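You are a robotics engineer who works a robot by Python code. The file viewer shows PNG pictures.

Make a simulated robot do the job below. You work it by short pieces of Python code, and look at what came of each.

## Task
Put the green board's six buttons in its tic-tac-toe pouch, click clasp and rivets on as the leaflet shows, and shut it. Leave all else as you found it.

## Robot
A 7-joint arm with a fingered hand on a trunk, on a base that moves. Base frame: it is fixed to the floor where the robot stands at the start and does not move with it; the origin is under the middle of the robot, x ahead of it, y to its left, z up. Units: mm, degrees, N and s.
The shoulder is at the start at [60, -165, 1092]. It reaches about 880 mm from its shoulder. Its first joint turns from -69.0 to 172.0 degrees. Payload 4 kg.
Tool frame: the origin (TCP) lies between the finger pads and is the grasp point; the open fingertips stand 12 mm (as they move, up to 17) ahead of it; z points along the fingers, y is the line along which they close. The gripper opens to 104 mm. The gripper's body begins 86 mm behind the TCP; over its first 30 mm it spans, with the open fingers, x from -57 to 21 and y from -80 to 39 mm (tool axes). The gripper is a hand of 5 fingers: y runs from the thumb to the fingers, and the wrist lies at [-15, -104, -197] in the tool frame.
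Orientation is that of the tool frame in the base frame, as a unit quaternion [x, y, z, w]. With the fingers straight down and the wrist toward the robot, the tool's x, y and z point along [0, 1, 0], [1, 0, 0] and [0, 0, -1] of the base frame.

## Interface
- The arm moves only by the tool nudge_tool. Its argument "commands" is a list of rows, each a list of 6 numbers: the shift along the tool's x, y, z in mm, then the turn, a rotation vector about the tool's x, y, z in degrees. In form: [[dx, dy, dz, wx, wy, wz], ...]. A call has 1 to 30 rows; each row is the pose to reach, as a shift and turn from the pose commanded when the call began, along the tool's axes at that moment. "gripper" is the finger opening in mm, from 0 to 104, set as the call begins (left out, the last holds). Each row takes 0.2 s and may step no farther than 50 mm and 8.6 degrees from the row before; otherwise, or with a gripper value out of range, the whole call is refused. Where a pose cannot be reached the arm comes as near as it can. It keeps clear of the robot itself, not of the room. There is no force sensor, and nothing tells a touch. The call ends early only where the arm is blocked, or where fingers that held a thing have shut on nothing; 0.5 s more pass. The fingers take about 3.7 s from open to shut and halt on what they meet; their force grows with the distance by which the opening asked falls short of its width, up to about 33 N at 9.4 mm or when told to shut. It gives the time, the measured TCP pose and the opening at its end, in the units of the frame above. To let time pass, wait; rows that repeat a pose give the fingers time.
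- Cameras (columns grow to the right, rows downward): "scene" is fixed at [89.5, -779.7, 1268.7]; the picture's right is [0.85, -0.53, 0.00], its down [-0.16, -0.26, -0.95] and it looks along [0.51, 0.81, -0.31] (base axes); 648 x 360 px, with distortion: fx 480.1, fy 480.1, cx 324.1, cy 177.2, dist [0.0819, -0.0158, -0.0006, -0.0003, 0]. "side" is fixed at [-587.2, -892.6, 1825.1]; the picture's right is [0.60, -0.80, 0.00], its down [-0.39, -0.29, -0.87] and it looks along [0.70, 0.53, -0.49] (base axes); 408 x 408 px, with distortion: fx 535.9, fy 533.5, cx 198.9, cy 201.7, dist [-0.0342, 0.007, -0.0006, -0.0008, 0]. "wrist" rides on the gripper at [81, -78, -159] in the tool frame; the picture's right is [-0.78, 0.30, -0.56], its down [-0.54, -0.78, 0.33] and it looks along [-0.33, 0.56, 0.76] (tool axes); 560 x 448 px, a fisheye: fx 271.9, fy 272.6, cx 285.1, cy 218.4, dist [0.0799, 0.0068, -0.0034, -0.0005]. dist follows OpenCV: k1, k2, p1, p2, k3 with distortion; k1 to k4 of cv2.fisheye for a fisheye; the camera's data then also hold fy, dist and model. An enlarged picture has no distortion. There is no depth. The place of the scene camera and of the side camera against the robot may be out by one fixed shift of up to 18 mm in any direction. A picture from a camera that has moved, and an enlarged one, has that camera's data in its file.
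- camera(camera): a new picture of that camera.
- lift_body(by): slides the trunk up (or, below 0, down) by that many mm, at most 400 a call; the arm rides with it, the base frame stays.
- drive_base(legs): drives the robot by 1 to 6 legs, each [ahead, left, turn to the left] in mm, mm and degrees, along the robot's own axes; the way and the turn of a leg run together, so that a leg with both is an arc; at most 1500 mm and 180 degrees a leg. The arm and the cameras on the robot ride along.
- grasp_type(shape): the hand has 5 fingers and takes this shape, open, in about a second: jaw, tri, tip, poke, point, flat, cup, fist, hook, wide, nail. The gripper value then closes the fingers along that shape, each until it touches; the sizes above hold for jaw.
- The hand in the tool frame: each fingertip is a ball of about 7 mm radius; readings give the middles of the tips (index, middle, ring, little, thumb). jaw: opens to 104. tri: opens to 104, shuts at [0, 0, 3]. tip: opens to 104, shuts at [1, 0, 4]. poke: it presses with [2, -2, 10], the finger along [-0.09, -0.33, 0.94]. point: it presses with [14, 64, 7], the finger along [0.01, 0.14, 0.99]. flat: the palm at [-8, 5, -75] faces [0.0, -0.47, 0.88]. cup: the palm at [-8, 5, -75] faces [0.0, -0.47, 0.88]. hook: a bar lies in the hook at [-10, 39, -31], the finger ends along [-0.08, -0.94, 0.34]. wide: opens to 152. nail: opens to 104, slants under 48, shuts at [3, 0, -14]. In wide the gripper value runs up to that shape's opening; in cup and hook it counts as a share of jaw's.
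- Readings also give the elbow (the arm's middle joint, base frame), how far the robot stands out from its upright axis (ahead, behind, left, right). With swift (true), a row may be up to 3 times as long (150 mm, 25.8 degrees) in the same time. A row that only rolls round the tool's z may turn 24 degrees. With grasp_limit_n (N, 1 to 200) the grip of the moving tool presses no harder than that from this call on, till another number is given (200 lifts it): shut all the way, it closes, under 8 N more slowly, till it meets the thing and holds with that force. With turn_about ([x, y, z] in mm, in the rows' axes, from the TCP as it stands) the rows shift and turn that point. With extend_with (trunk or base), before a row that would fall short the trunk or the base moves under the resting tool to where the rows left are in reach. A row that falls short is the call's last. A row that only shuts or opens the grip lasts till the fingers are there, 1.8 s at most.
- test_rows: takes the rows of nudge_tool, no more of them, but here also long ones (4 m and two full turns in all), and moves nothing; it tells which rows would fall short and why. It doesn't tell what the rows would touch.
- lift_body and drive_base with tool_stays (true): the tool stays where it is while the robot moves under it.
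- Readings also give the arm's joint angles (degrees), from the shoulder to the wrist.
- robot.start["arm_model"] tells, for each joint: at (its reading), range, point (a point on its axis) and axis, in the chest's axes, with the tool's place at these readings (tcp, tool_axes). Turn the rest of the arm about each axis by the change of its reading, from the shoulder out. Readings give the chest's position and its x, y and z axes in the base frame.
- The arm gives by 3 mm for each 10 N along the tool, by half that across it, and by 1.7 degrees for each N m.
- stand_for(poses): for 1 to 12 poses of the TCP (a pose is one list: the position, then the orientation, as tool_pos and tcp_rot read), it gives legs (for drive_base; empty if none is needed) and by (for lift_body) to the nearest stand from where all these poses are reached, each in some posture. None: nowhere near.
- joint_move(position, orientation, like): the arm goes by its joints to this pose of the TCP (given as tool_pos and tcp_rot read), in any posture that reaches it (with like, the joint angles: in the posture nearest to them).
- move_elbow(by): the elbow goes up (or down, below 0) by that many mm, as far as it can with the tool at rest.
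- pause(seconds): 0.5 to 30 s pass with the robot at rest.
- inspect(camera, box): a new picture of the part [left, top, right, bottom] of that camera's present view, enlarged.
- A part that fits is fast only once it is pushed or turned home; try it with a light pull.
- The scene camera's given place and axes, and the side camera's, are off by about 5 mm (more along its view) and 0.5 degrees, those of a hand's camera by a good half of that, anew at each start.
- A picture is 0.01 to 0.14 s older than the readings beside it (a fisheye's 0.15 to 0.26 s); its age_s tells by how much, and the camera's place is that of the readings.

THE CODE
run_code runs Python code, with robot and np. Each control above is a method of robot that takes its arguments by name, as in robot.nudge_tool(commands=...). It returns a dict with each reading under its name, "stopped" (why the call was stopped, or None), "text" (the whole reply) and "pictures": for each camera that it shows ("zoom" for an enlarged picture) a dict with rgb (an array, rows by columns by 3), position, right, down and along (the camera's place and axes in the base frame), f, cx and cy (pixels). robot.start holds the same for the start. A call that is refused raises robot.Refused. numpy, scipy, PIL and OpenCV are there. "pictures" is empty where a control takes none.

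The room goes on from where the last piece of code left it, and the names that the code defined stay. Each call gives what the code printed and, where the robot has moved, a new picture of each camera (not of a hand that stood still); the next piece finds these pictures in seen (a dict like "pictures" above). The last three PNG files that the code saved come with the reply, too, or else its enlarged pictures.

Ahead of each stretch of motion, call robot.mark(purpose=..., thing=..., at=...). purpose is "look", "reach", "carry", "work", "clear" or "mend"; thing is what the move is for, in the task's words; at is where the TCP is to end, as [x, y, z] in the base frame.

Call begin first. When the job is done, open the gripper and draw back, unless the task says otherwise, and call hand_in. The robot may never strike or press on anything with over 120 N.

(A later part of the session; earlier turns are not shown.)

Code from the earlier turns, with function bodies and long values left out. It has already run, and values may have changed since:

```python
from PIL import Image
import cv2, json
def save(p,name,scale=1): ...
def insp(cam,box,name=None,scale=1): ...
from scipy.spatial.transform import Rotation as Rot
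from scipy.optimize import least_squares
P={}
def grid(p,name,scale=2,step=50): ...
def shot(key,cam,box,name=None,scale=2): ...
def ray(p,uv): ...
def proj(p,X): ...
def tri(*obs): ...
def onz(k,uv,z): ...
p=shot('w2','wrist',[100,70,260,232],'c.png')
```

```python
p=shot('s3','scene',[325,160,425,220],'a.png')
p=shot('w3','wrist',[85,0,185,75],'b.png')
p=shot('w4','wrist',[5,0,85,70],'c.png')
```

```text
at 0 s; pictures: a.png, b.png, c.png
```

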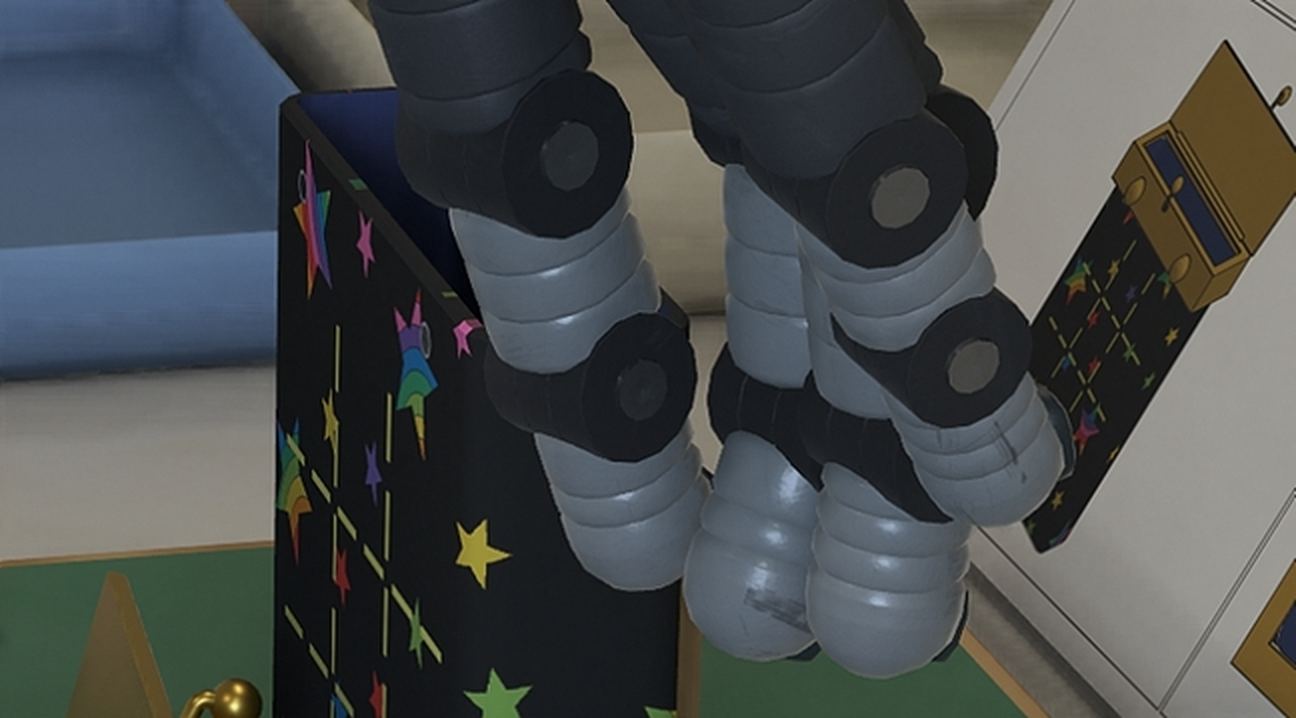

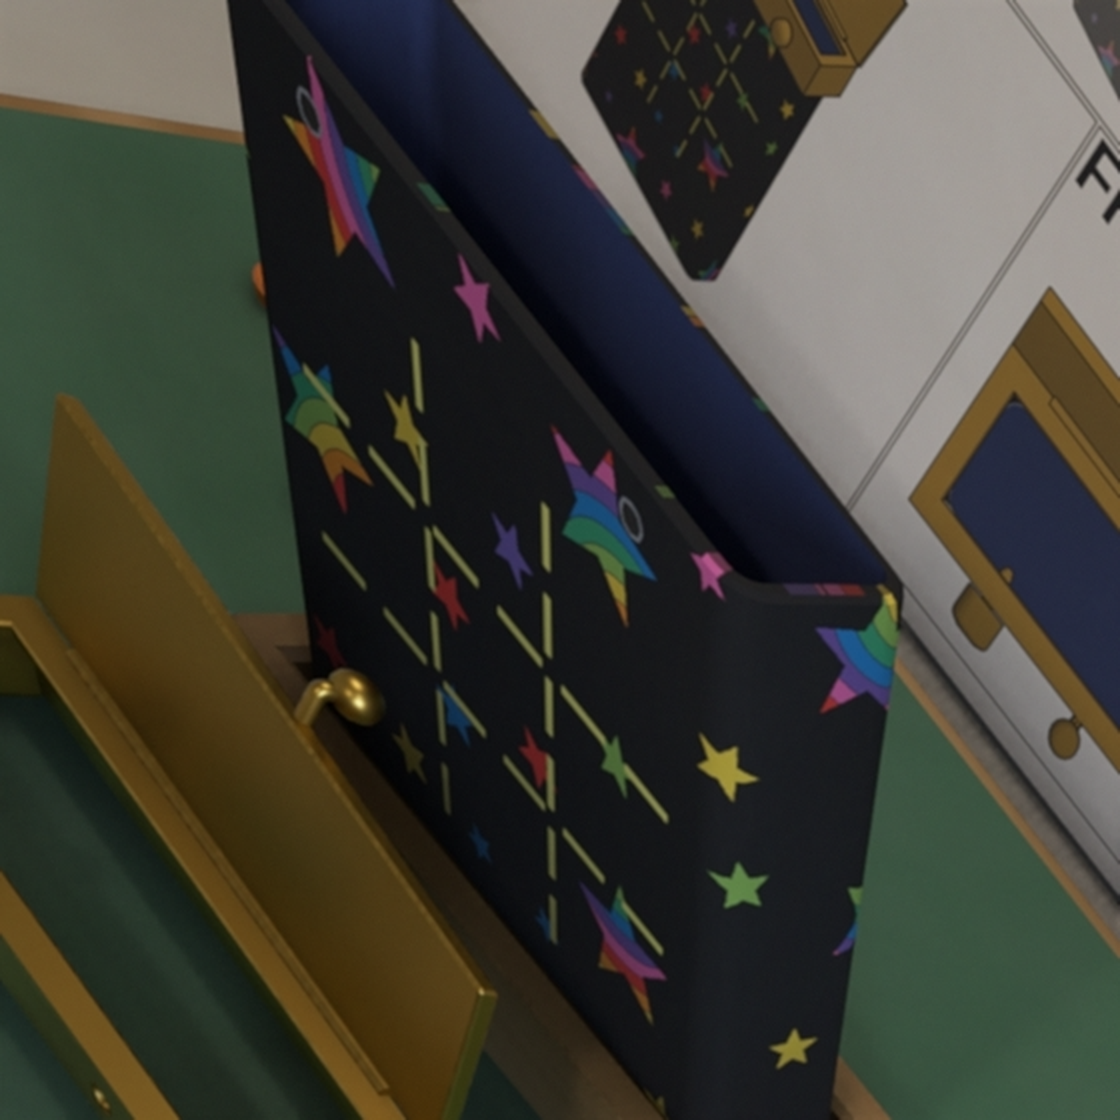

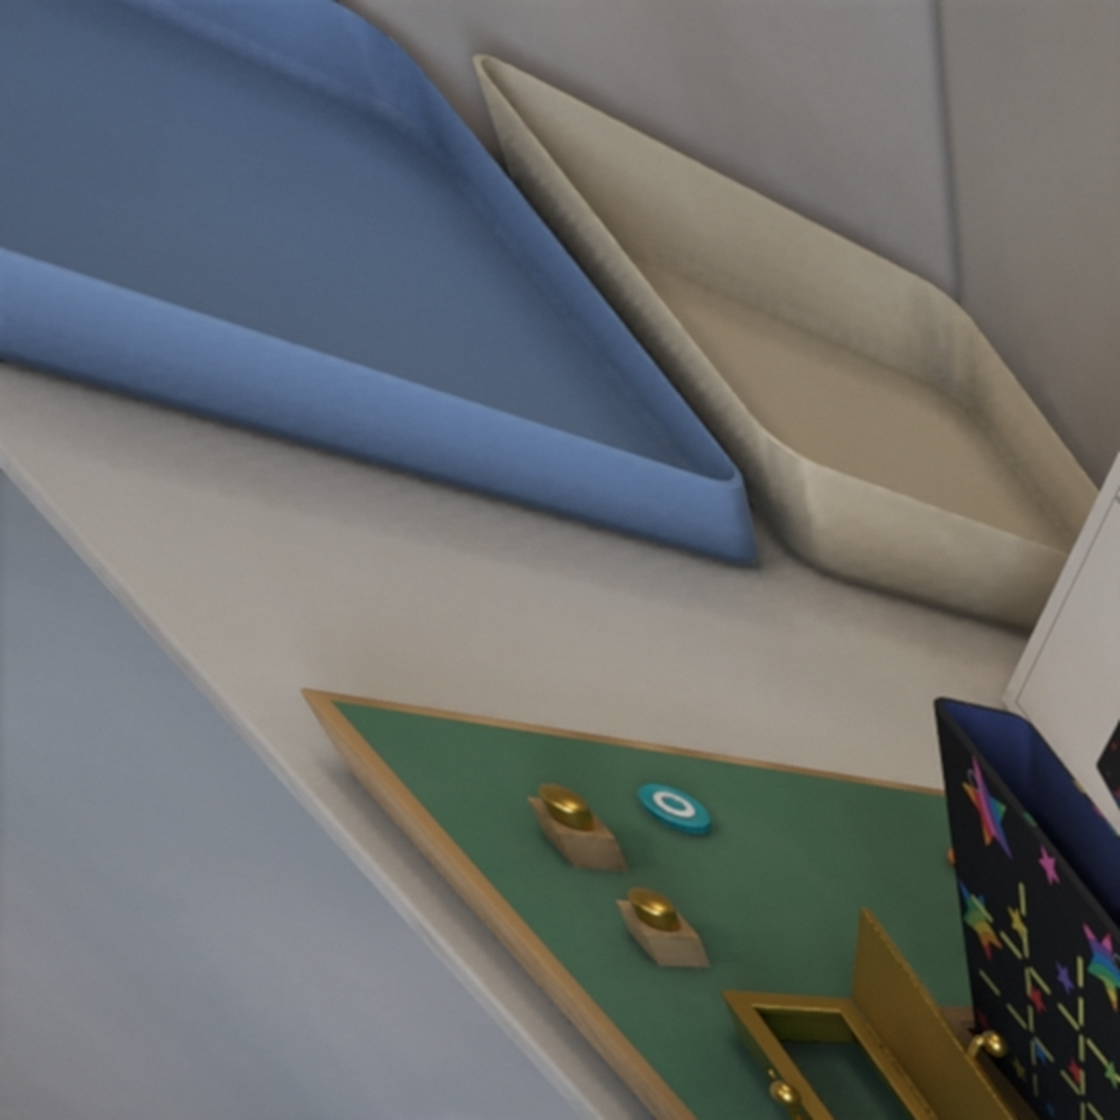

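```python
for k in P: P[k]['cam']={'s':'scene','d':'side','w':'wrist'}[k[0]]
def shot(key,cam,box,name=None,scale=2):
    p=insp(cam,box); p['scale']=scale; p['cam']=cam; P[key]=p
    if name: save(p,name,scale)
    return p
OBS={
'A1':[('s2',(205,213)),('w2',(219,528))],
'A2':[('s2',(247,307)),('w2',(345,676)),('d2',(168,618))],
'A3':[('s2',(293,412)),('w2',(467,820)),('d2',(287,728))],
'B1':[('s2',(418,190)),('w2',(431,461)),('d2',(257,434))],
'B2':[('s2',(471,282)),('w2',(543,597)),('d2',(373,536))],
'B3':[('s2',(529,384)),('w2',(652,730)),('d2',(495,643))],
'X1':[('s2',(638,187)),('w2',(619,420))],
'X2':[('s2',(778,415)),('w2',(836,710)),('d2',(738,620))],
'G1':[('s2',(79,555)),('w2',(341,1044)),('d2',(160,924))],
'G2':[('s2',(1222,411)),('w2',(1079,626)),('d2',(1130,517))],
'G3':[('d1',(75,521)),('w4',(332,704))],
'O1':[('s1',(481,150)),('d1',(462,480)),('w1',(157,104))],
'ballF':[('s1',(373,358)),('d1',(652,837)),('w1',(349,602))],
'ballL':[('s1',(706,215)),('d1',(986,633)),('w1',(711,517))],
'cFL':[('s1',(381,288)),('d1',(550,724)),('w1',(239,425))],
'ciFL':[('s1',(411,296)),('d1',(592,735)),('w1',(292,450))],
'ciBL':[('s1',(538,292)),('d1',(718,698)),('w1',(446,458))],
'ciFR':[('s1',(456,538)),('w1',(590,866))],
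'ciBR':[('s1',(595,531)),('w1',(721,854))],
'H1':[('s3',(303,187)),('d1',(993,218)),('w3',(310,111))],
'H2':[('s3',(425,341)),('d1',(1208,388)),('w3',(630,519))],
'stYl':[('s1',(969,404)),('w3',(793,1048))],
'stG':[('s1',(903,213)),('w3',(739,886))],
'stYu':[('s3',(481,553)),('w3',(727,768))],
'stP':[('s3',(365,243)),('d1',(1102,290)),('w3',(477,300))],
'hFR':[('s1',(835,549)),('w2',(270,274))],
'hBR':[('s1',(1102,523)),('w2',(467,233)),('d2',(291,211))],
'hFRb':[('s1',(834,678)),('w2',(268,351))],
}
CAL={'scene':np.zeros(6),'side':np.zeros(6),'wrist':np.zeros(6)}
def camof(p,cal=None):
    cal=cal or CAL
    M=np.stack([p['right'],p['down'],p['along']],1)
    c=cal[p['cam']]
    return np.array(p['position'])+M@c[:3], M@Rot.from_rotvec(np.radians(c[3:])).as_matrix()
def ray(p,uv):
    if isinstance(p,str): p=P[p]
    s=p.get('scale',1);o,M=camof(p)
    u=(uv[0]+0.5)/s-0.5; v=(uv[1]+0.5)/s-0.5
    d=M@np.array([(u-p['cx'])/p['f'],(v-p['cy'])/p.get('fy',p['f']),1])
    return o,d/np.linalg.norm(d)
def proj(p,X,cal=None):
    if isinstance(p,str): p=P[p]
    s=p.get('scale',1);o,M=camof(p,cal)
    d=(np.array(X,float)-o)@M
    u=p['cx']+p['f']*d[...,0]/d[...,2]; v=p['cy']+p.get('fy',p['f'])*d[...,1]/d[...,2]
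    return np.stack([(u+0.5)*s-0.5,(v+0.5)*s-0.5],-1)
def tips(r):
    return np.array(r['tool_pos'])+Rot.from_quat(r['tcp_rot']).apply(np.array(r['fingertips']))
T0=tips(robot.start)
KNOWN=[('s1',(203,288),T0[4],1.5),('d2',(447,484),T0[4],1.5)]
for i,uv in enumerate([(635,520),(765,583),(886,600),(990,455)]): KNOWN.append(('s3',uv,T0[i],1.5))
for i,uv in enumerate([(737,186),(817,220),(895,230),(972,180)]): KNOWN.append(('d2',uv,T0[i],1.5))
for k,uv,X,s in KNOWN: print(k,uv,proj(k,X).round())
LEVEL=[['A1','A2','A3','B1','B2','B3'],['G1','G2','G3','hFRb'],['X1','X2','O1'],['H1','H2'],['cFL','ciFL','ciBL','ciFR','ciBR']]
PT={}
def ba(verbose=True):
    names=list(OBS)
    X0=[tri(*OBS[n])[0] for n in names]
    x0=np.concatenate([CAL['scene'],CAL['side'],CAL['wrist']]+X0)
    def mmres(k,uv,X,cal):
        p=P[k];o,M=cams[k];s=p['scale']
        d=M@np.array([((uv[0]+.5)/s-.5-p['cx'])/p['f'],((uv[1]+.5)/s-.5-p['cy'])/p['f'],1]);d/=np.linalg.norm(d)
        return np.cross(d,X-o)
    cams={}
    def f(x):
        cal={'scene':x[:6],'side':x[6:12],'wrist':x[12:18]}
        for k in used: cams[k]=camof(P[k],cal)
        X=dict(zip(names,x[18:].reshape(-1,3)))
        r=[x[:3]/10,x[3:6]/0.4,x[6:9]/10,x[9:12]/0.4,x[12:15]/2.5,x[15:18]/0.25]
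        for n in names:
            for k,uv in OBS[n]: r.append(mmres(k,uv,X[n],cal)/0.4)
        for k,uv,Y,s in KNOWN: r.append(mmres(k,uv,Y,cal)/s)
        for L in LEVEL:
            z=np.array([X[n][2] for n in L]); r.append((z-z.mean())/0.4)
        return np.concatenate(r)
    used={k for n in names for k,_ in OBS[n]}|{k[0] for k in KNOWN}
    s=least_squares(f,x0,loss='soft_l1',f_scale=2)
    x=s.x
    CAL.update({'scene':x[:6],'side':x[6:12],'wrist':x[12:18]})
    PT.update(dict(zip(names,x[18:].reshape(-1,3))))
    print('cost',s.cost,{k:v.round(2) for k,v in CAL.items()})
    if verbose:
        for n in names: print(n,PT[n].round(1),tri(*OBS[n])[1])
np.set_printoptions(suppress=True,linewidth=150)
ba()
for k,uv,X,s in KNOWN: print(k,uv,proj(k,X).round())
```

```text
s1 (203, 288) [201. 252.]
d2 (447, 484) [403. 444.]
s3 (635, 520) [656. 484.]
s3 (765, 583) [773. 543.]
s3 (886, 600) [895. 557.]
s3 (990, 455) [1008.  410.]
d2 (737, 186) [703. 152.]
d2 (817, 220) [777. 181.]
d2 (895, 230) [857. 194.]
d2 (972, 180) [933. 143.]
cost 16.772235806916772 {'scene': array([-2.55, -7.22, -5.4 , -0.3 ,  0.31,  0.2 ]), 'side': array([-7.76, -6.84, -3.03, -0.02, -0.03, -0.25]), 'wrist': array([ 0.37, -0.91,  5.69,  0.13, -0.13, -0.05])}
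A1 [ 506.  -160.2  838.2] [0.1, 0.1]
A2 [ 489.  -204.5  838.1] [0.3, 0.2, 0.1]
A3 [ 471.9 -248.8  838.1] [0.3, 0.2, 0.1]
B1 [ 561.7 -181.7  838.2] [0.1, 0.1, 0.1]
B2 [ 544.7 -226.1  838.2] [0.2, 0.2, 0.2]
B3 [ 527.4 -270.5  838.2] [0.2, 0.2, 0.1]
X1 [ 618.5 -207.5  834.2] [0.1, 0.1]
X2 [ 574.2 -308.9  834.2] [0.0, 0.1, 0.1]
G1 [ 405.7 -258.4  829.8] [0.3, 0.2, 0.1]
G2 [ 672.5 -361.7  829.9] [0.3, 0.4, 0.1]
G3 [587.  210.5 830. ] [0.6, 0.6]
O1 [651.6 147.4 834.1] [0.1, 0.1, 0.1]
ballF [531.1  -2.9 861.5] [0.1, 0.2, 0.2]
ballL [593.8 -44.1 896.8] [0.1, 0.2, 0.1]
cFL [564.9  51.7 850.3] [0.1, 0.1, 0.1]
ciFL [567.8  42.4 850.4] [0.4, 0.7, 0.4]
ciBL [595.6  29.3 850.3] [0.2, 0.3, 0.4]
ciFR [512.5 -69.5 850.3] [0.0, 0.0]
ciBR [539.1 -82.6 850.3] [0.1, 0.1]
H1 [619.7 -25.3 979.1] [0.2, 0.3, 0.2]
H2 [ 590.5 -100.1  979.1] [0.1, 0.2, 0.1]
stYl [ 600.3 -132.3  884.3] [0.1, 0.1]
stG [ 586.5 -125.9  928.2] [0.1, 0.1]
stYu [ 585.2 -122.6  952.2] [0.0, 0.0]
stP [605.1 -63.5 982.4] [0.2, 0.0, 0.1]
hFR [ 566.7 -131.6  859.5] [0.0, 0.0]
hBR [ 620.3 -152.5  859.7] [0.2, 0.2, 0.2]
hFRb [ 566.8 -132.2  829.9] [0.1, 0.1]
s1 (203, 288) [207. 291.]
d2 (447, 484) [443. 481.]
s3 (635, 520) [647. 525.]
s3 (765, 583) [763. 584.]
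s3 (886, 600) [884. 600.]
s3 (990, 455) [996. 458.]
d2 (737, 186) [741. 188.]
d2 (817, 220) [815. 217.]
d2 (895, 230) [895. 231.]
d2 (972, 180) [971. 181.]
at 0 s; pictures: none, as the robot has not moved
```

```python
e=PT['G3']-PT['G1'];print(np.degrees(np.arctan2(e[1],e[0])));e2=PT['G2']-PT['G1'];print(np.degrees(np.arctan2(e2[1],e2[0])))
th=np.radians(-21.15);U=np.array([np.cos(th),np.sin(th),0]);V=np.array([-np.sin(th),np.cos(th),0]);Z=np.array([0,0,1.]);B0=np.array([405.7,-258.4,0])
RB=np.stack([U,V,Z],1)
def toB(X): return ((np.array(X)-B0)@RB).round(1)
def frB(b): return B0+RB@np.array(b,float)
for n in PT: print(n,toB(PT[n]))
def T(n,*o):
    X,e=tri(*o);print(n,X,toB(X),e);return X
T('riv near top',('s1',(362,216)),('d1',(457,625)),('w1',(118,270)))
T('riv far top',('d1',(348,523)),('w4',(562,799)))
T('blk near FR top',('s1',(331,260)),('d1',(442,680)),('w1',(110,335)))
T('blk near BR top',('s1',(402,256)),('d1',(510,662)),('w1',(202,336)))
T('blk near FL top',('s1',(323,235)),('d1',(404,650)),('w1',(58,270)))
T('lid top L',('s1',(611,116)),('d1',(781,501)),('w1',(480,283)))
T('lid top R',('s1',(692,359)),('w1',(808,746)))
T('clasp FR top',('s1',(426,545)),('w1',(574,893)))
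T('clasp BR top',('s1',(634,540)),('w1',(770,872)))
T('clasp FR bot',('s1',(429,642)),('w1',(587,946)))
T('clasp BR bot',('s1',(633,631)),('w1',(772,922)))
T('clasp hole L',('s1',(391,387)),('d1',(607,839)),('w1',(326,569)))
T('clasp hole R',('s1',(417,540)),('w1',(514,828)))
T('pouch top FL',('s3',(283,101)),('d1',(947,136)),('w4',(935,699)))
T('leaf BR',('s2',(986,80)),('w2',(773,175)))
for n,k,uv in [('X3','d1',(925,375)),('O2','d1',(960,524))]:
    X=onz(k,uv,834.1);print(n,X.round(1),toB(X))
for uv in [(579,412),(657,432),(608,390),(628,452)]: print(toB(onz('w2',uv,833.5)))
for uv in [(731,420),(825,420)]: print(toB(onz('s2',uv,833)))
p=shot('w5','wrist',[0,0,260,230])
p=shot('s4','scene',[395,90,555,260],'a.png')
p=shot('d3','side',[190,110,330,250],'b.png',3)
p=shot('d4','side',[100,200,408,408],'c.png',3)
```

```text
68.86562296819521
-21.161551147575228
A1 [ 58.1 127.8 838.2]
A2 [ 58.2  80.3 838.1]
A3 [ 58.3  32.9 838.1]
B1 [117.9 127.8 838.2]
B2 [117.9  80.3 838.2]
B3 [117.9  32.6 838.2]
X1 [180.1 124.3 834.2]
X2 [175.4  13.7 834.2]
G1 [  0.   -0.  829.8]
G2 [286.1  -0.1 829.9]
G3 [ -0.1 502.7 830. ]
O1 [ 82.9 467.2 834.1]
ballF [ 24.8 283.6 861.5]
ballL [ 98.1 267.8 896.8]
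cFL [ 36.6 346.6 850.3]
ciFL [ 42.6 339.  850.4]
ciBL [ 73.3 336.8 850.3]
ciFR [ 31.5 214.7 850.3]
ciBR [ 61.  212.  850.3]
H1 [115.5 294.7 979.1]
H2 [115.2 214.3 979.1]
stYl [136.  187.8 884.3]
stG [120.8 188.8 928.2]
stYu [118.4 191.4 952.2]
stP [115.7 253.7 982.4]
hFR [104.4 176.4 859.5]
hBR [161.9 176.2 859.7]
hFRb [104.7 175.8 829.9]
riv near top [583.3  92.9 850.1] [ 38.9 391.7 850.1] [0.0, 0.1, 0.1]
riv far top [599.5 137.8 851.3] [ 37.8 439.4 851.3] [0.4, 0.4]
blk near FR top [570.7  86.6 843.6] [ 29.4 381.3 843.6] [0.2, 1.0, 0.8]
blk near BR top [588.2  81.8 842.1] [ 47.5 383.1 842.1] [0.0, 0.2, 0.2]
blk near FL top [578.5 104.3 841.8] [ 30.3 400.6 841.8] [0.2, 0.2, 0.3]
lid top L [614.6  26.7 892.5] [ 92.  341.3 892.5] [0.1, 0.3, 0.4]
lid top R [554.1 -96.8 892.1] [ 80.1 204.3 892.1] [0.1, 0.1]
clasp FR top [501.2 -75.3 854.1] [ 23.  205.2 854.1] [0.4, 0.4]
clasp BR top [542.1 -93.4 851.9] [ 67.7 203.1 851.9] [0.0, 0.0]
clasp FR bot [503.9 -72.1 829.2] [ 24.4 209.2 829.2] [0.1, 0.1]
clasp BR bot [543.4 -91.4 829.1] [ 68.2 205.4 829.1] [0.1, 0.1]
clasp hole L [552.4  26.  837.4] [ 34.2 318.2 837.4] [0.0, 0.0, 0.1]
clasp hole R [516.7 -46.  838.5] [ 26.9 238.1 838.5] [0.1, 0.1]
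pouch top FL [629.4  -5.6 987.8] [117.4 316.5 987.8] [0.6, 0.4, 0.2]
leaf BR [ 788.9 -179.3  805.5] [328.8 212.  805.5] [0.1, 0.1]
X3 [755.5  90.2 834.1] [200.4 451.3 834.1]
O2 [706.7  44.2 834.1] [171.5 390.8 834.1]
[170.9 130.9 833.5]
[189.3 117.2 833.5]
[184.6 134.8 833.5]
[175.8 114.2 833.5]
[164.1  15.8 833. ]
[186.5  11.3 833. ]
at 0 s; pictures: a.png, b.png, c.png
```

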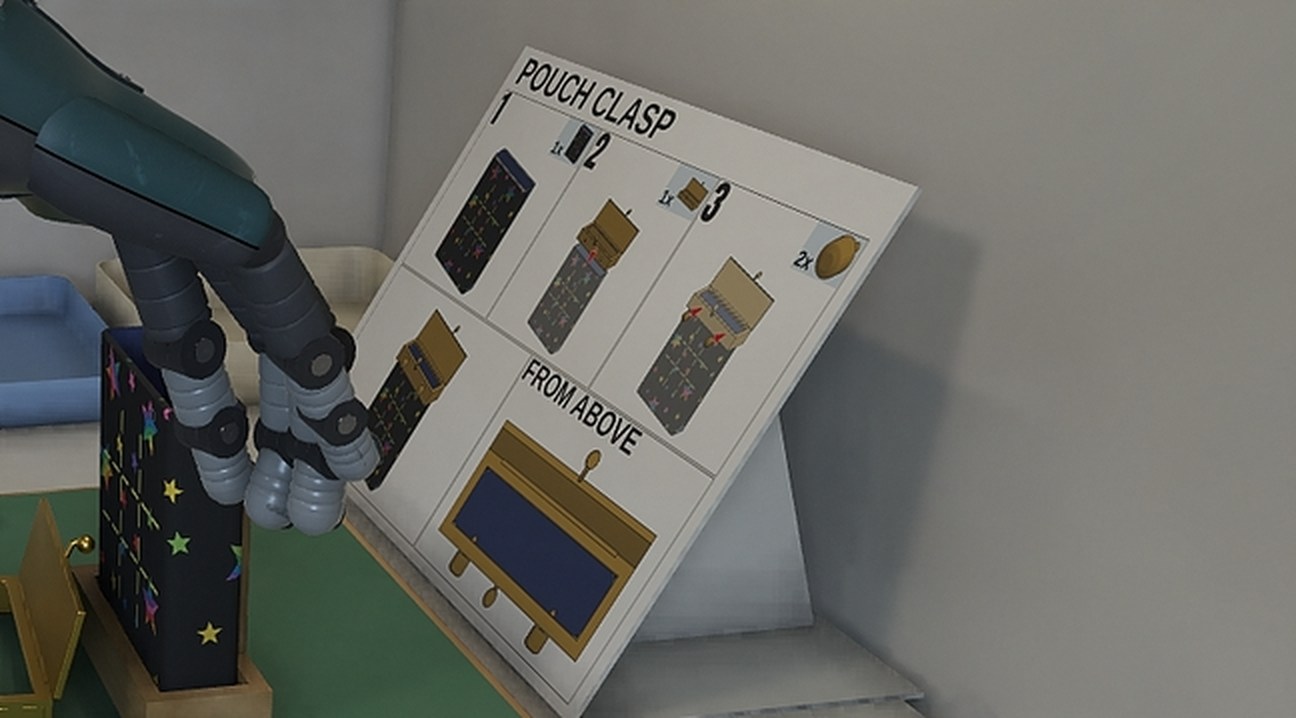

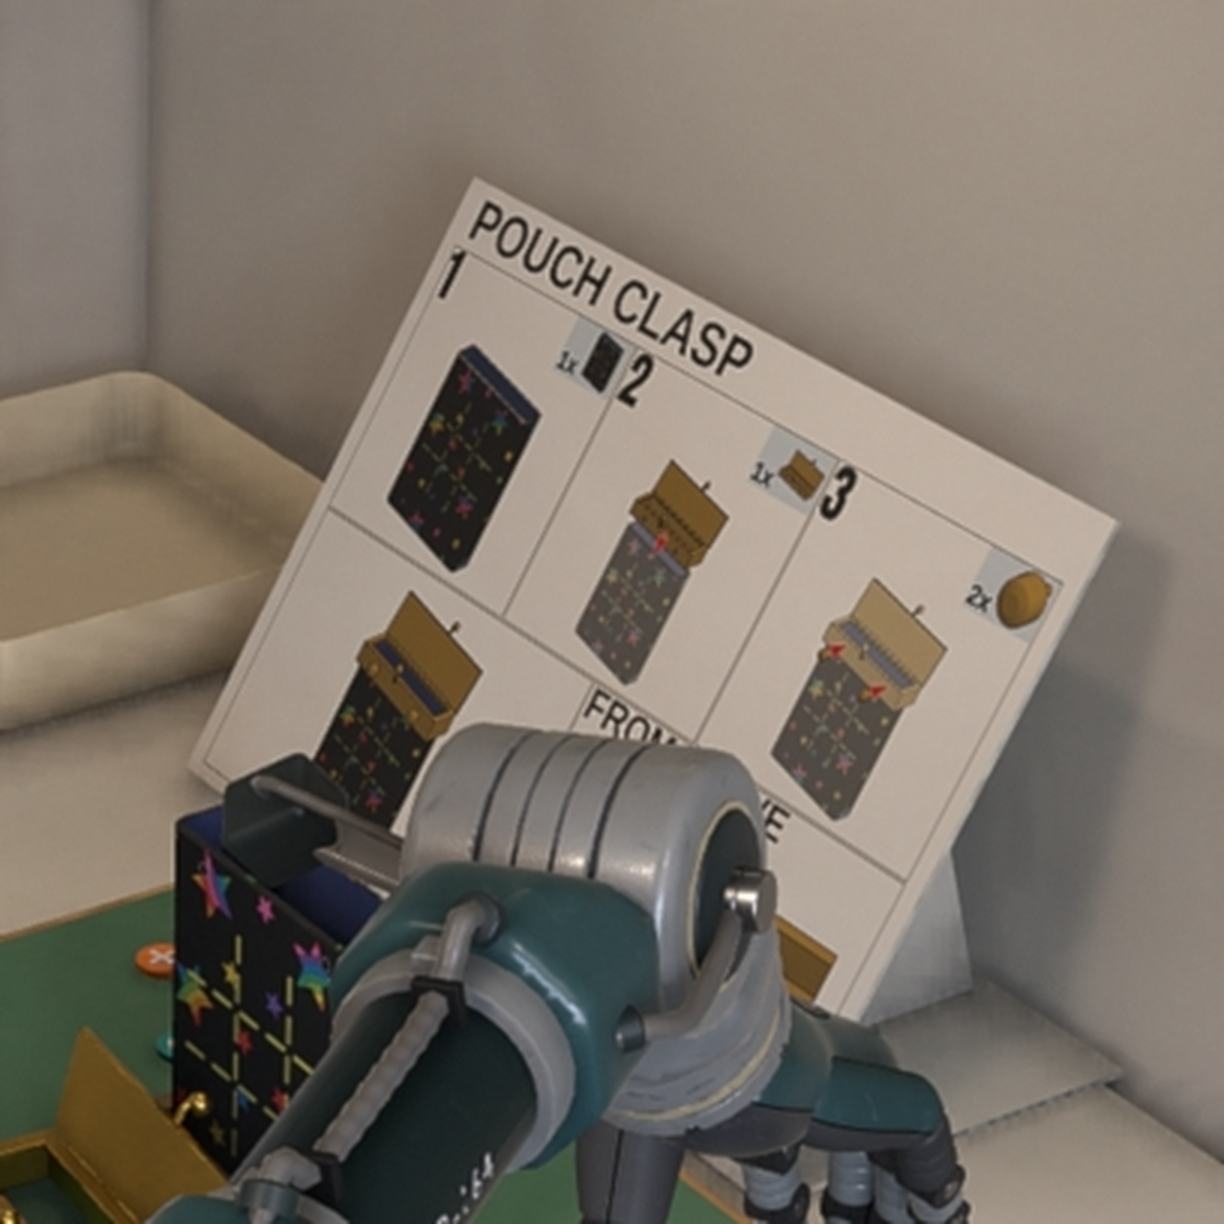

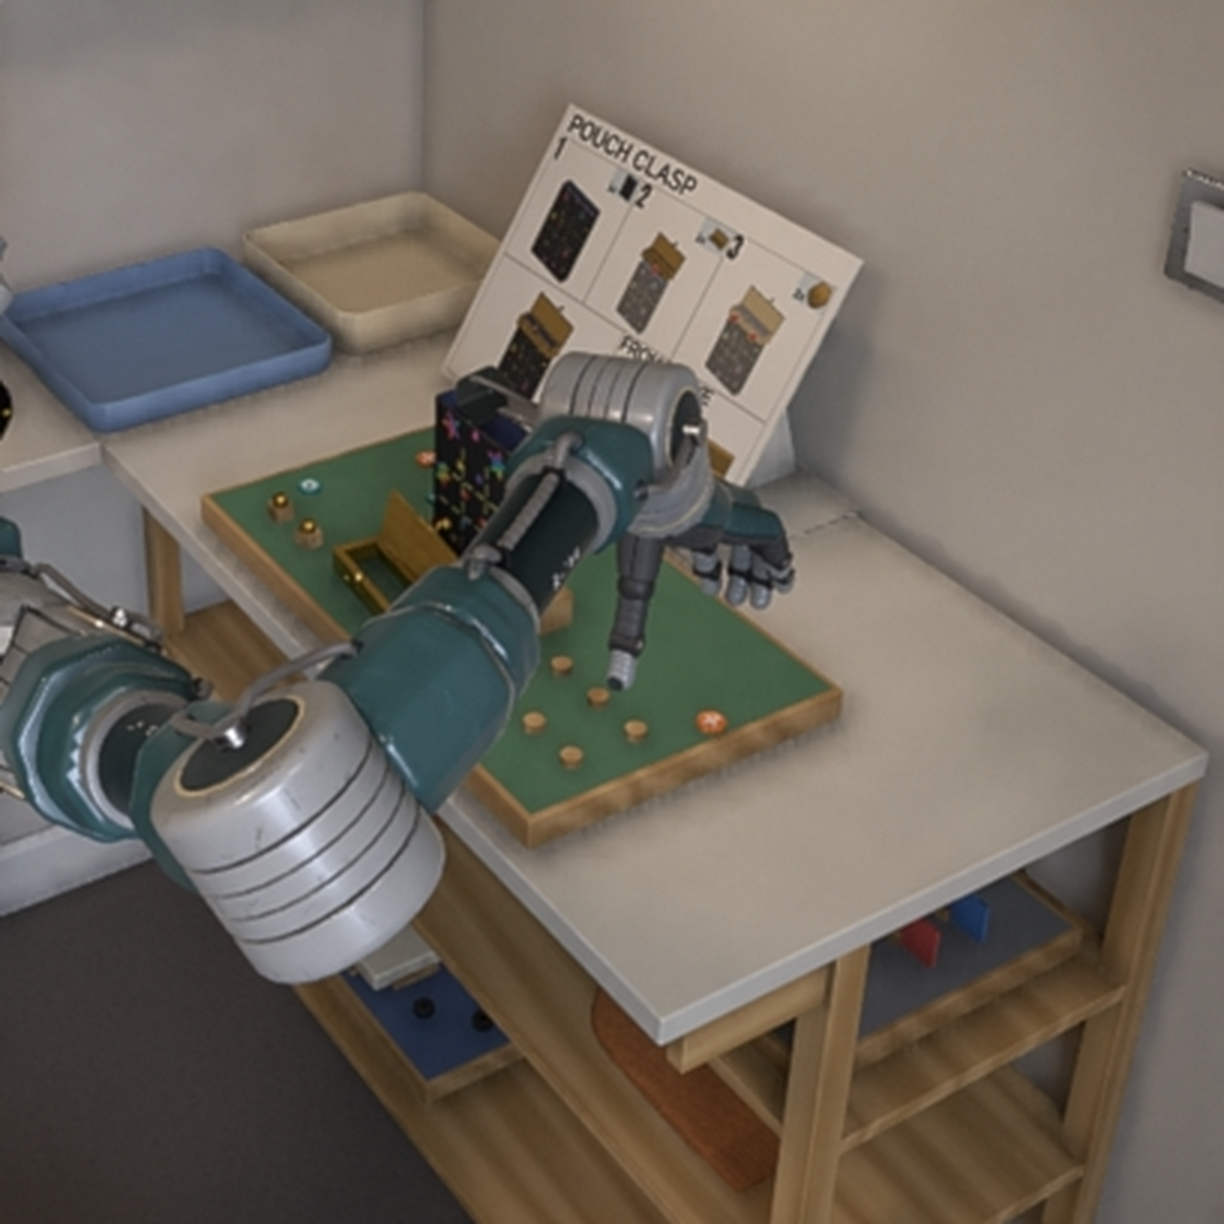

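```python
LTL=T('leaf TL',('s4',(526,46)),('d3',(473,177)),('w5',(828,108)))
LTR=T('leaf TR',('s4',(918,187)),('d3',(1116,522)))
LBL=T('leaf BL',('d3',(188,766)),('w5',(662,458)))
LBR=np.array([ 788.9,-179.3,805.5])
def rect(p,O,ax,ay,w,h,res):
    if isinstance(p,str): p=P[p]
    xs,ys=np.meshgrid(np.arange(int(w*res))/res,np.arange(int(h*res))/res)
    X=np.array(O)+xs[...,None]*ax+ys[...,None]*ay
    uv=((proj(p,X)+.5)/p['scale']-.5).astype(np.float32)
    return cv2.remap(p['rgb'],uv[...,0],uv[...,1],cv2.INTER_CUBIC)
ax=LTR-LTL;W=np.linalg.norm(ax);ax/=W;ay=LBR-LTR;H=np.linalg.norm(ay);ay/=H;print(W,H,ax@ay)
p=shot('s5','scene',[415,185,485,250])
save(rect('s5',LTL+ax*W*0.5+ay*H*0.55,ax,ay,W/2,H*0.45,7),'a.png')
p=shot('s6','scene',[460,125,535,200])
save(rect('s6',LTL+ax*W*0.62+ay*H*0.08,ax,ay,W*0.38,H*0.5,7),'b.png')
save(rect('s4',LTL,ax,ay,W,H,3),'c.png')
```

```text
leaf TL [1074.7  156.5 1065.8] [ 474.2  628.3 1065.8] [0.6, 0.4, 0.8]
leaf TR [ 923.9 -232.9 1066. ] [ 474.1  210.8 1066. ] [0.1, 0.1]
leaf BL [922.3 197.9 818.6] [317.2 612.  818.6] [1.7, 1.7]
417.5799803630438 298.2586293806099 -0.004543993517829689
at 0 s; pictures: a.png, b.png, c.png
```

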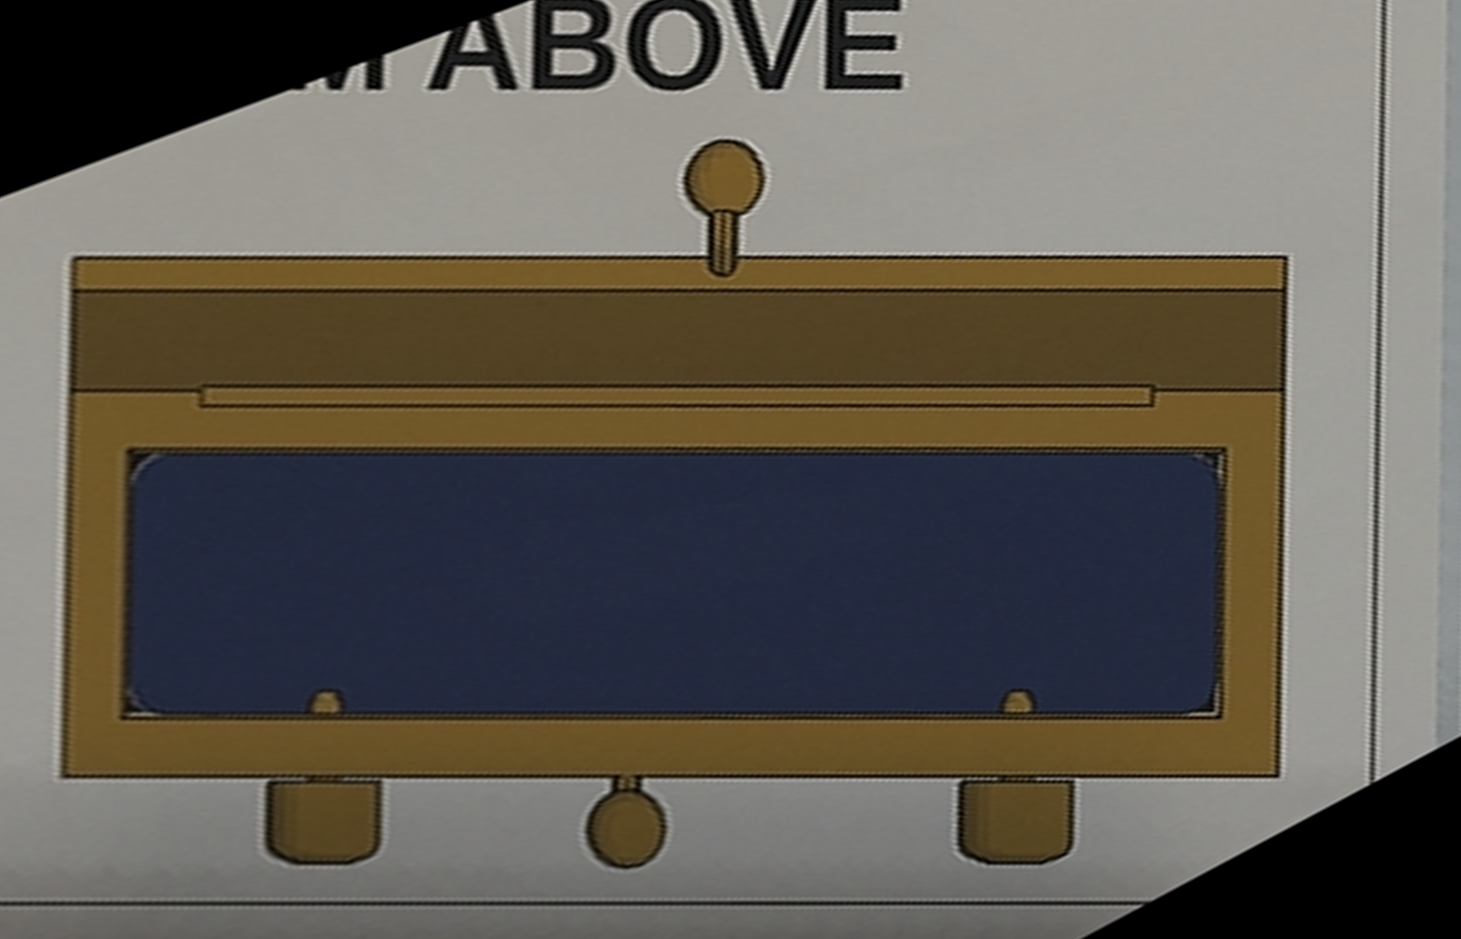

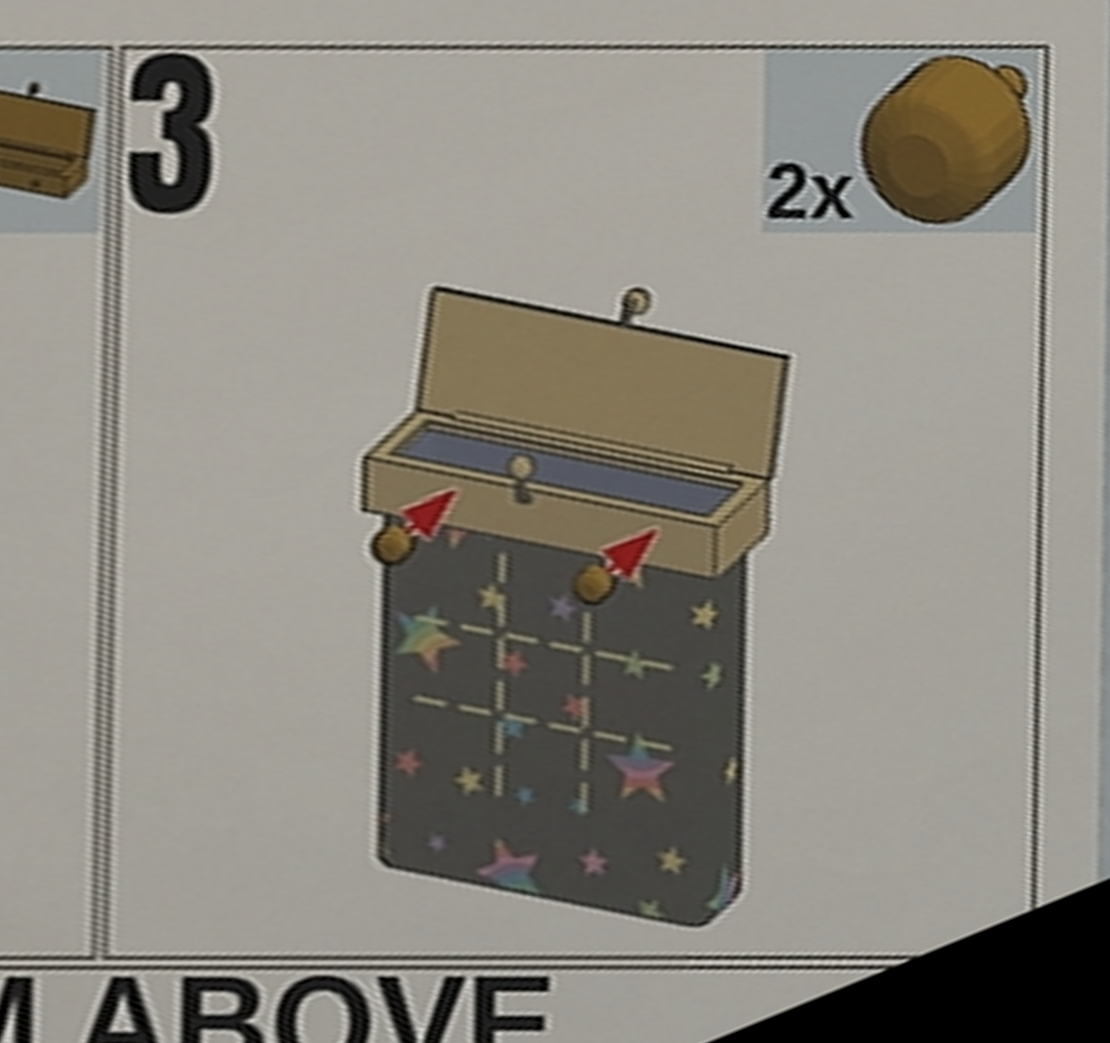

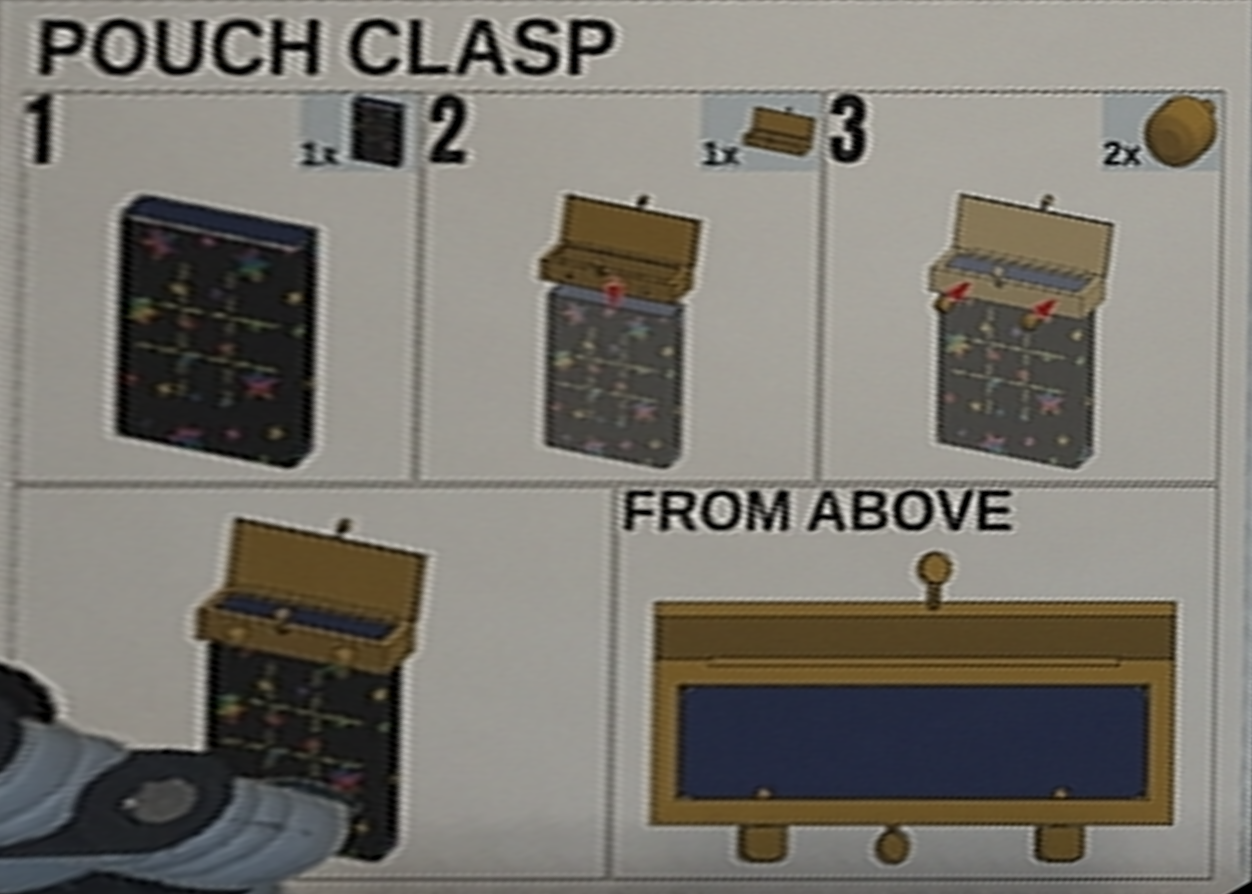

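```python
from scipy.spatial.transform import Slerp
from scipy.ndimage import gaussian_filter1d
def Rdown(yaw):
    a=np.radians(yaw);y=np.array([np.cos(a),np.sin(a),0]);z=np.array([0,0,-1.]);return Rot.from_matrix(np.stack([np.cross(y,z),y,z],1))
def Ryz(y,z):
    z=np.array(z,float);z/=np.linalg.norm(z);y=np.array(y,float);y-=z*(y@z);y/=np.linalg.norm(y);return Rot.from_matrix(np.stack([np.cross(y,z),y,z],1))
S={'p':np.array(robot.start['tool_pos'],float),'R':Rdown(0),'r':robot.start}
def rel(p,R): return list(S['R'].inv().apply(np.array(p)-S['p']))+list(np.degrees((S['R'].inv()*R).as_rotvec()))
def path(wps,step=40,ang=7,rnd=12):
    ps=[S['p']]+[np.array(w[0],float) for w in wps];Rs=[S['R']]+[w[1] for w in wps]
    t=[0]
    for i in range(1,len(ps)):
        st=wps[i-1][2] if len(wps[i-1])>2 else step
        t.append(t[-1]+max(np.linalg.norm(ps[i]-ps[i-1])/st,np.degrees((Rs[i-1].inv()*Rs[i]).magnitude())/ang,1e-3))
    n=int(np.ceil(t[-1]-1e-6));ts=np.linspace(0,t[-1],n+1)[1:];ts[-1]=t[-1]
    sl=Slerp(t,Rot.concatenate(Rs));ps=np.array(ps)
    f=lambda x:np.array([np.interp(x,t,ps[:,k]) for k in range(3)])
    return [(f(x),sl(x)) for x in ts]
def show(r):
    R=Rot.from_quat(r['tcp_rot'])
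    print('t',r['clock'],'stopped',r['stopped'],'pos',r['tool_pos'],'B',toB(r['tool_pos']),'err',(np.array(r['tool_pos'])-S['p']).round(1),'rot err',np.degrees((R*S['R'].inv()).as_rotvec()).round(2),'grip',r['grip_width'])
    print(' tips',r['fingertips'],'\n q',r['joint angles'],'elbow',r['elbow'],'chest',r['chest position'])
LOG=[]
def send(poses,**kw):
    rows=[[float(x) for x in rel(p,R)] for p,R in poses]
    r=robot.nudge_tool(commands=rows,**kw)
    S['p'],S['R']=np.array(poses[-1][0]),poses[-1][1];S['r']=r;LOG.append(r['text'])
    show(r)
    if r['stopped']: print(r['text']); raise RuntimeError('stopped')
    return r
def go(wps,step=40,ang=7,**kw):
    ps=path(wps,step,ang)
    while ps:
        r=send(ps[:30],**kw);ps=ps[30:]
    return r
def grip(g,n=1,**kw): return send([(S['p'],S['R'])]*n,gripper=g,**kw)
def test(wps):
    r=robot.test_rows(commands=[[float(x) for x in rel(w[0],w[1])] for w in wps]);print(r['text']);return r
YB=-21.15
drop=(frB([133.2,254,1000]),Rdown(55))
test([(frB([175,14,880]),Rdown(-10)),(frB([175,14,830]),Rdown(-10)),(frB([175,14,1030]),Rdown(10)),drop,(frB([180,124,1000]),Rdown(15)),(frB([180,124,830]),Rdown(15)),(frB([180,124,1000]),Rdown(15)),drop,
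 (frB([200,451,1000]),Rdown(10)),(frB([200,451,830]),Rdown(10)),(frB([171,391,830]),Rdown(-21)),(frB([83,467,830]),Rdown(-21)),(frB([52,276,830]),Rdown(64)),(frB([133,254,980]),Rdown(69)),(frB([39,439,850]),Rdown(-21)),(frB([90,294,980]),Ryz(-V+Z,U))])
```

```text
every row is in reach
fingertips at the last pose, as now bent (base frame): [[584.0, -51.0, 1026.0], [581.0, -63.0, 1015.0], [573.0, -73.0, 1003.0], [552.0, -75.0, 991.0], [612.0, 23.0, 939.0]]
at 0 s; pictures: scene, wrist, side
```

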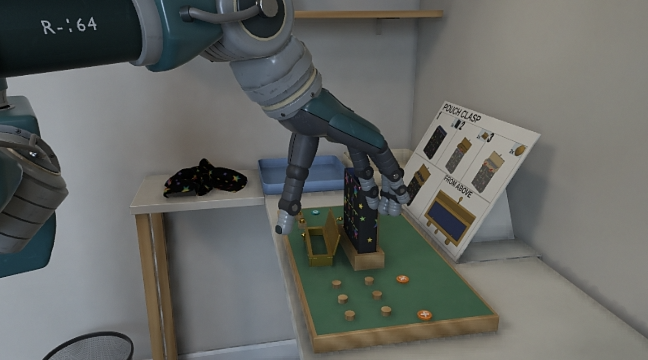

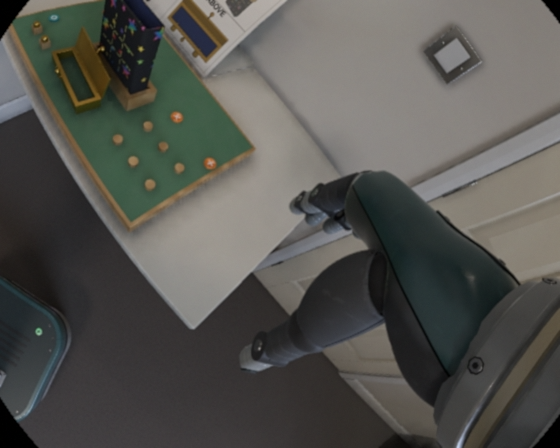

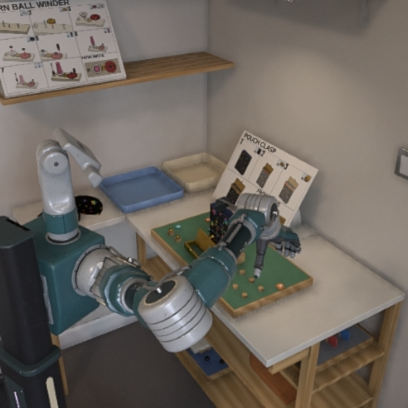

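```python
X2=PT['X2'].copy()
robot.mark(purpose='reach',thing='orange button at the board\'s right edge',at=[float(X2[0]),float(X2[1]),835.])
r=robot.grasp_type(shape='nail');show(r)
r=go([([X2[0]-15,X2[1]-5,905],Rdown(-10)),([X2[0],X2[1],855],Rdown(-10),20)],step=30,gripper=33)
print(tips(r).round(1))
p=shot('s10','scene',[385,270,475,330],'a.png')
p=shot('w10','wrist',[225,190,355,320],'b.png')
p=shot('d10','side',[245,245,315,315],'c.png',3)
```

```text
t 0.9 stopped None pos [348.3, -388.7, 1082.6] B [  -6.5 -142.2 1082.6] err [-0.3  0.1 -0.3] rot err [0. 0. 0.] grip 103.3
 tips [[1.0, 59.2, 3.8], [-9.5, -3.8, -43.3], [-25.1, -7.8, -49.7], [-35.2, -9.2, -55.4], [0.7, -59.2, 2.1]] 
 q [46.4, 127.6, -28.8, 122.6, 116.4, -58.6, 12.1] elbow [-74.2, -440.3, 1242.6] chest [0.2, -4.2, 1092.5]
t 4.5 stopped None pos [573.6, -307.8, 854.7] B [174.4  14.5 854.7] err [-0.6  1.1 -0.3] rot err [0.   0.   0.18] grip 32.8
 tips [[2.2, 22.8, -13.7], [-9.5, -4.6, -47.0], [-26.1, -7.0, -54.4], [-36.2, -9.3, -62.7], [2.7, -24.2, -15.4]] 
 q [-44.5, 130.7, 18.5, 105.9, 65.7, -32.2, 76.6] elbow [232.2, -419.6, 1241.5] chest [1.7, -3.5, 1092.5]
[[ 596.4 -309.5  868.4]
 [ 567.4 -316.4  901.7]
 [ 562.3 -332.3  909.1]
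 [ 558.3 -341.9  917.4]
 [ 550.2 -301.   870.1]]
at 4 s; pictures: scene, wrist, side, a.png, b.png, c.png
```

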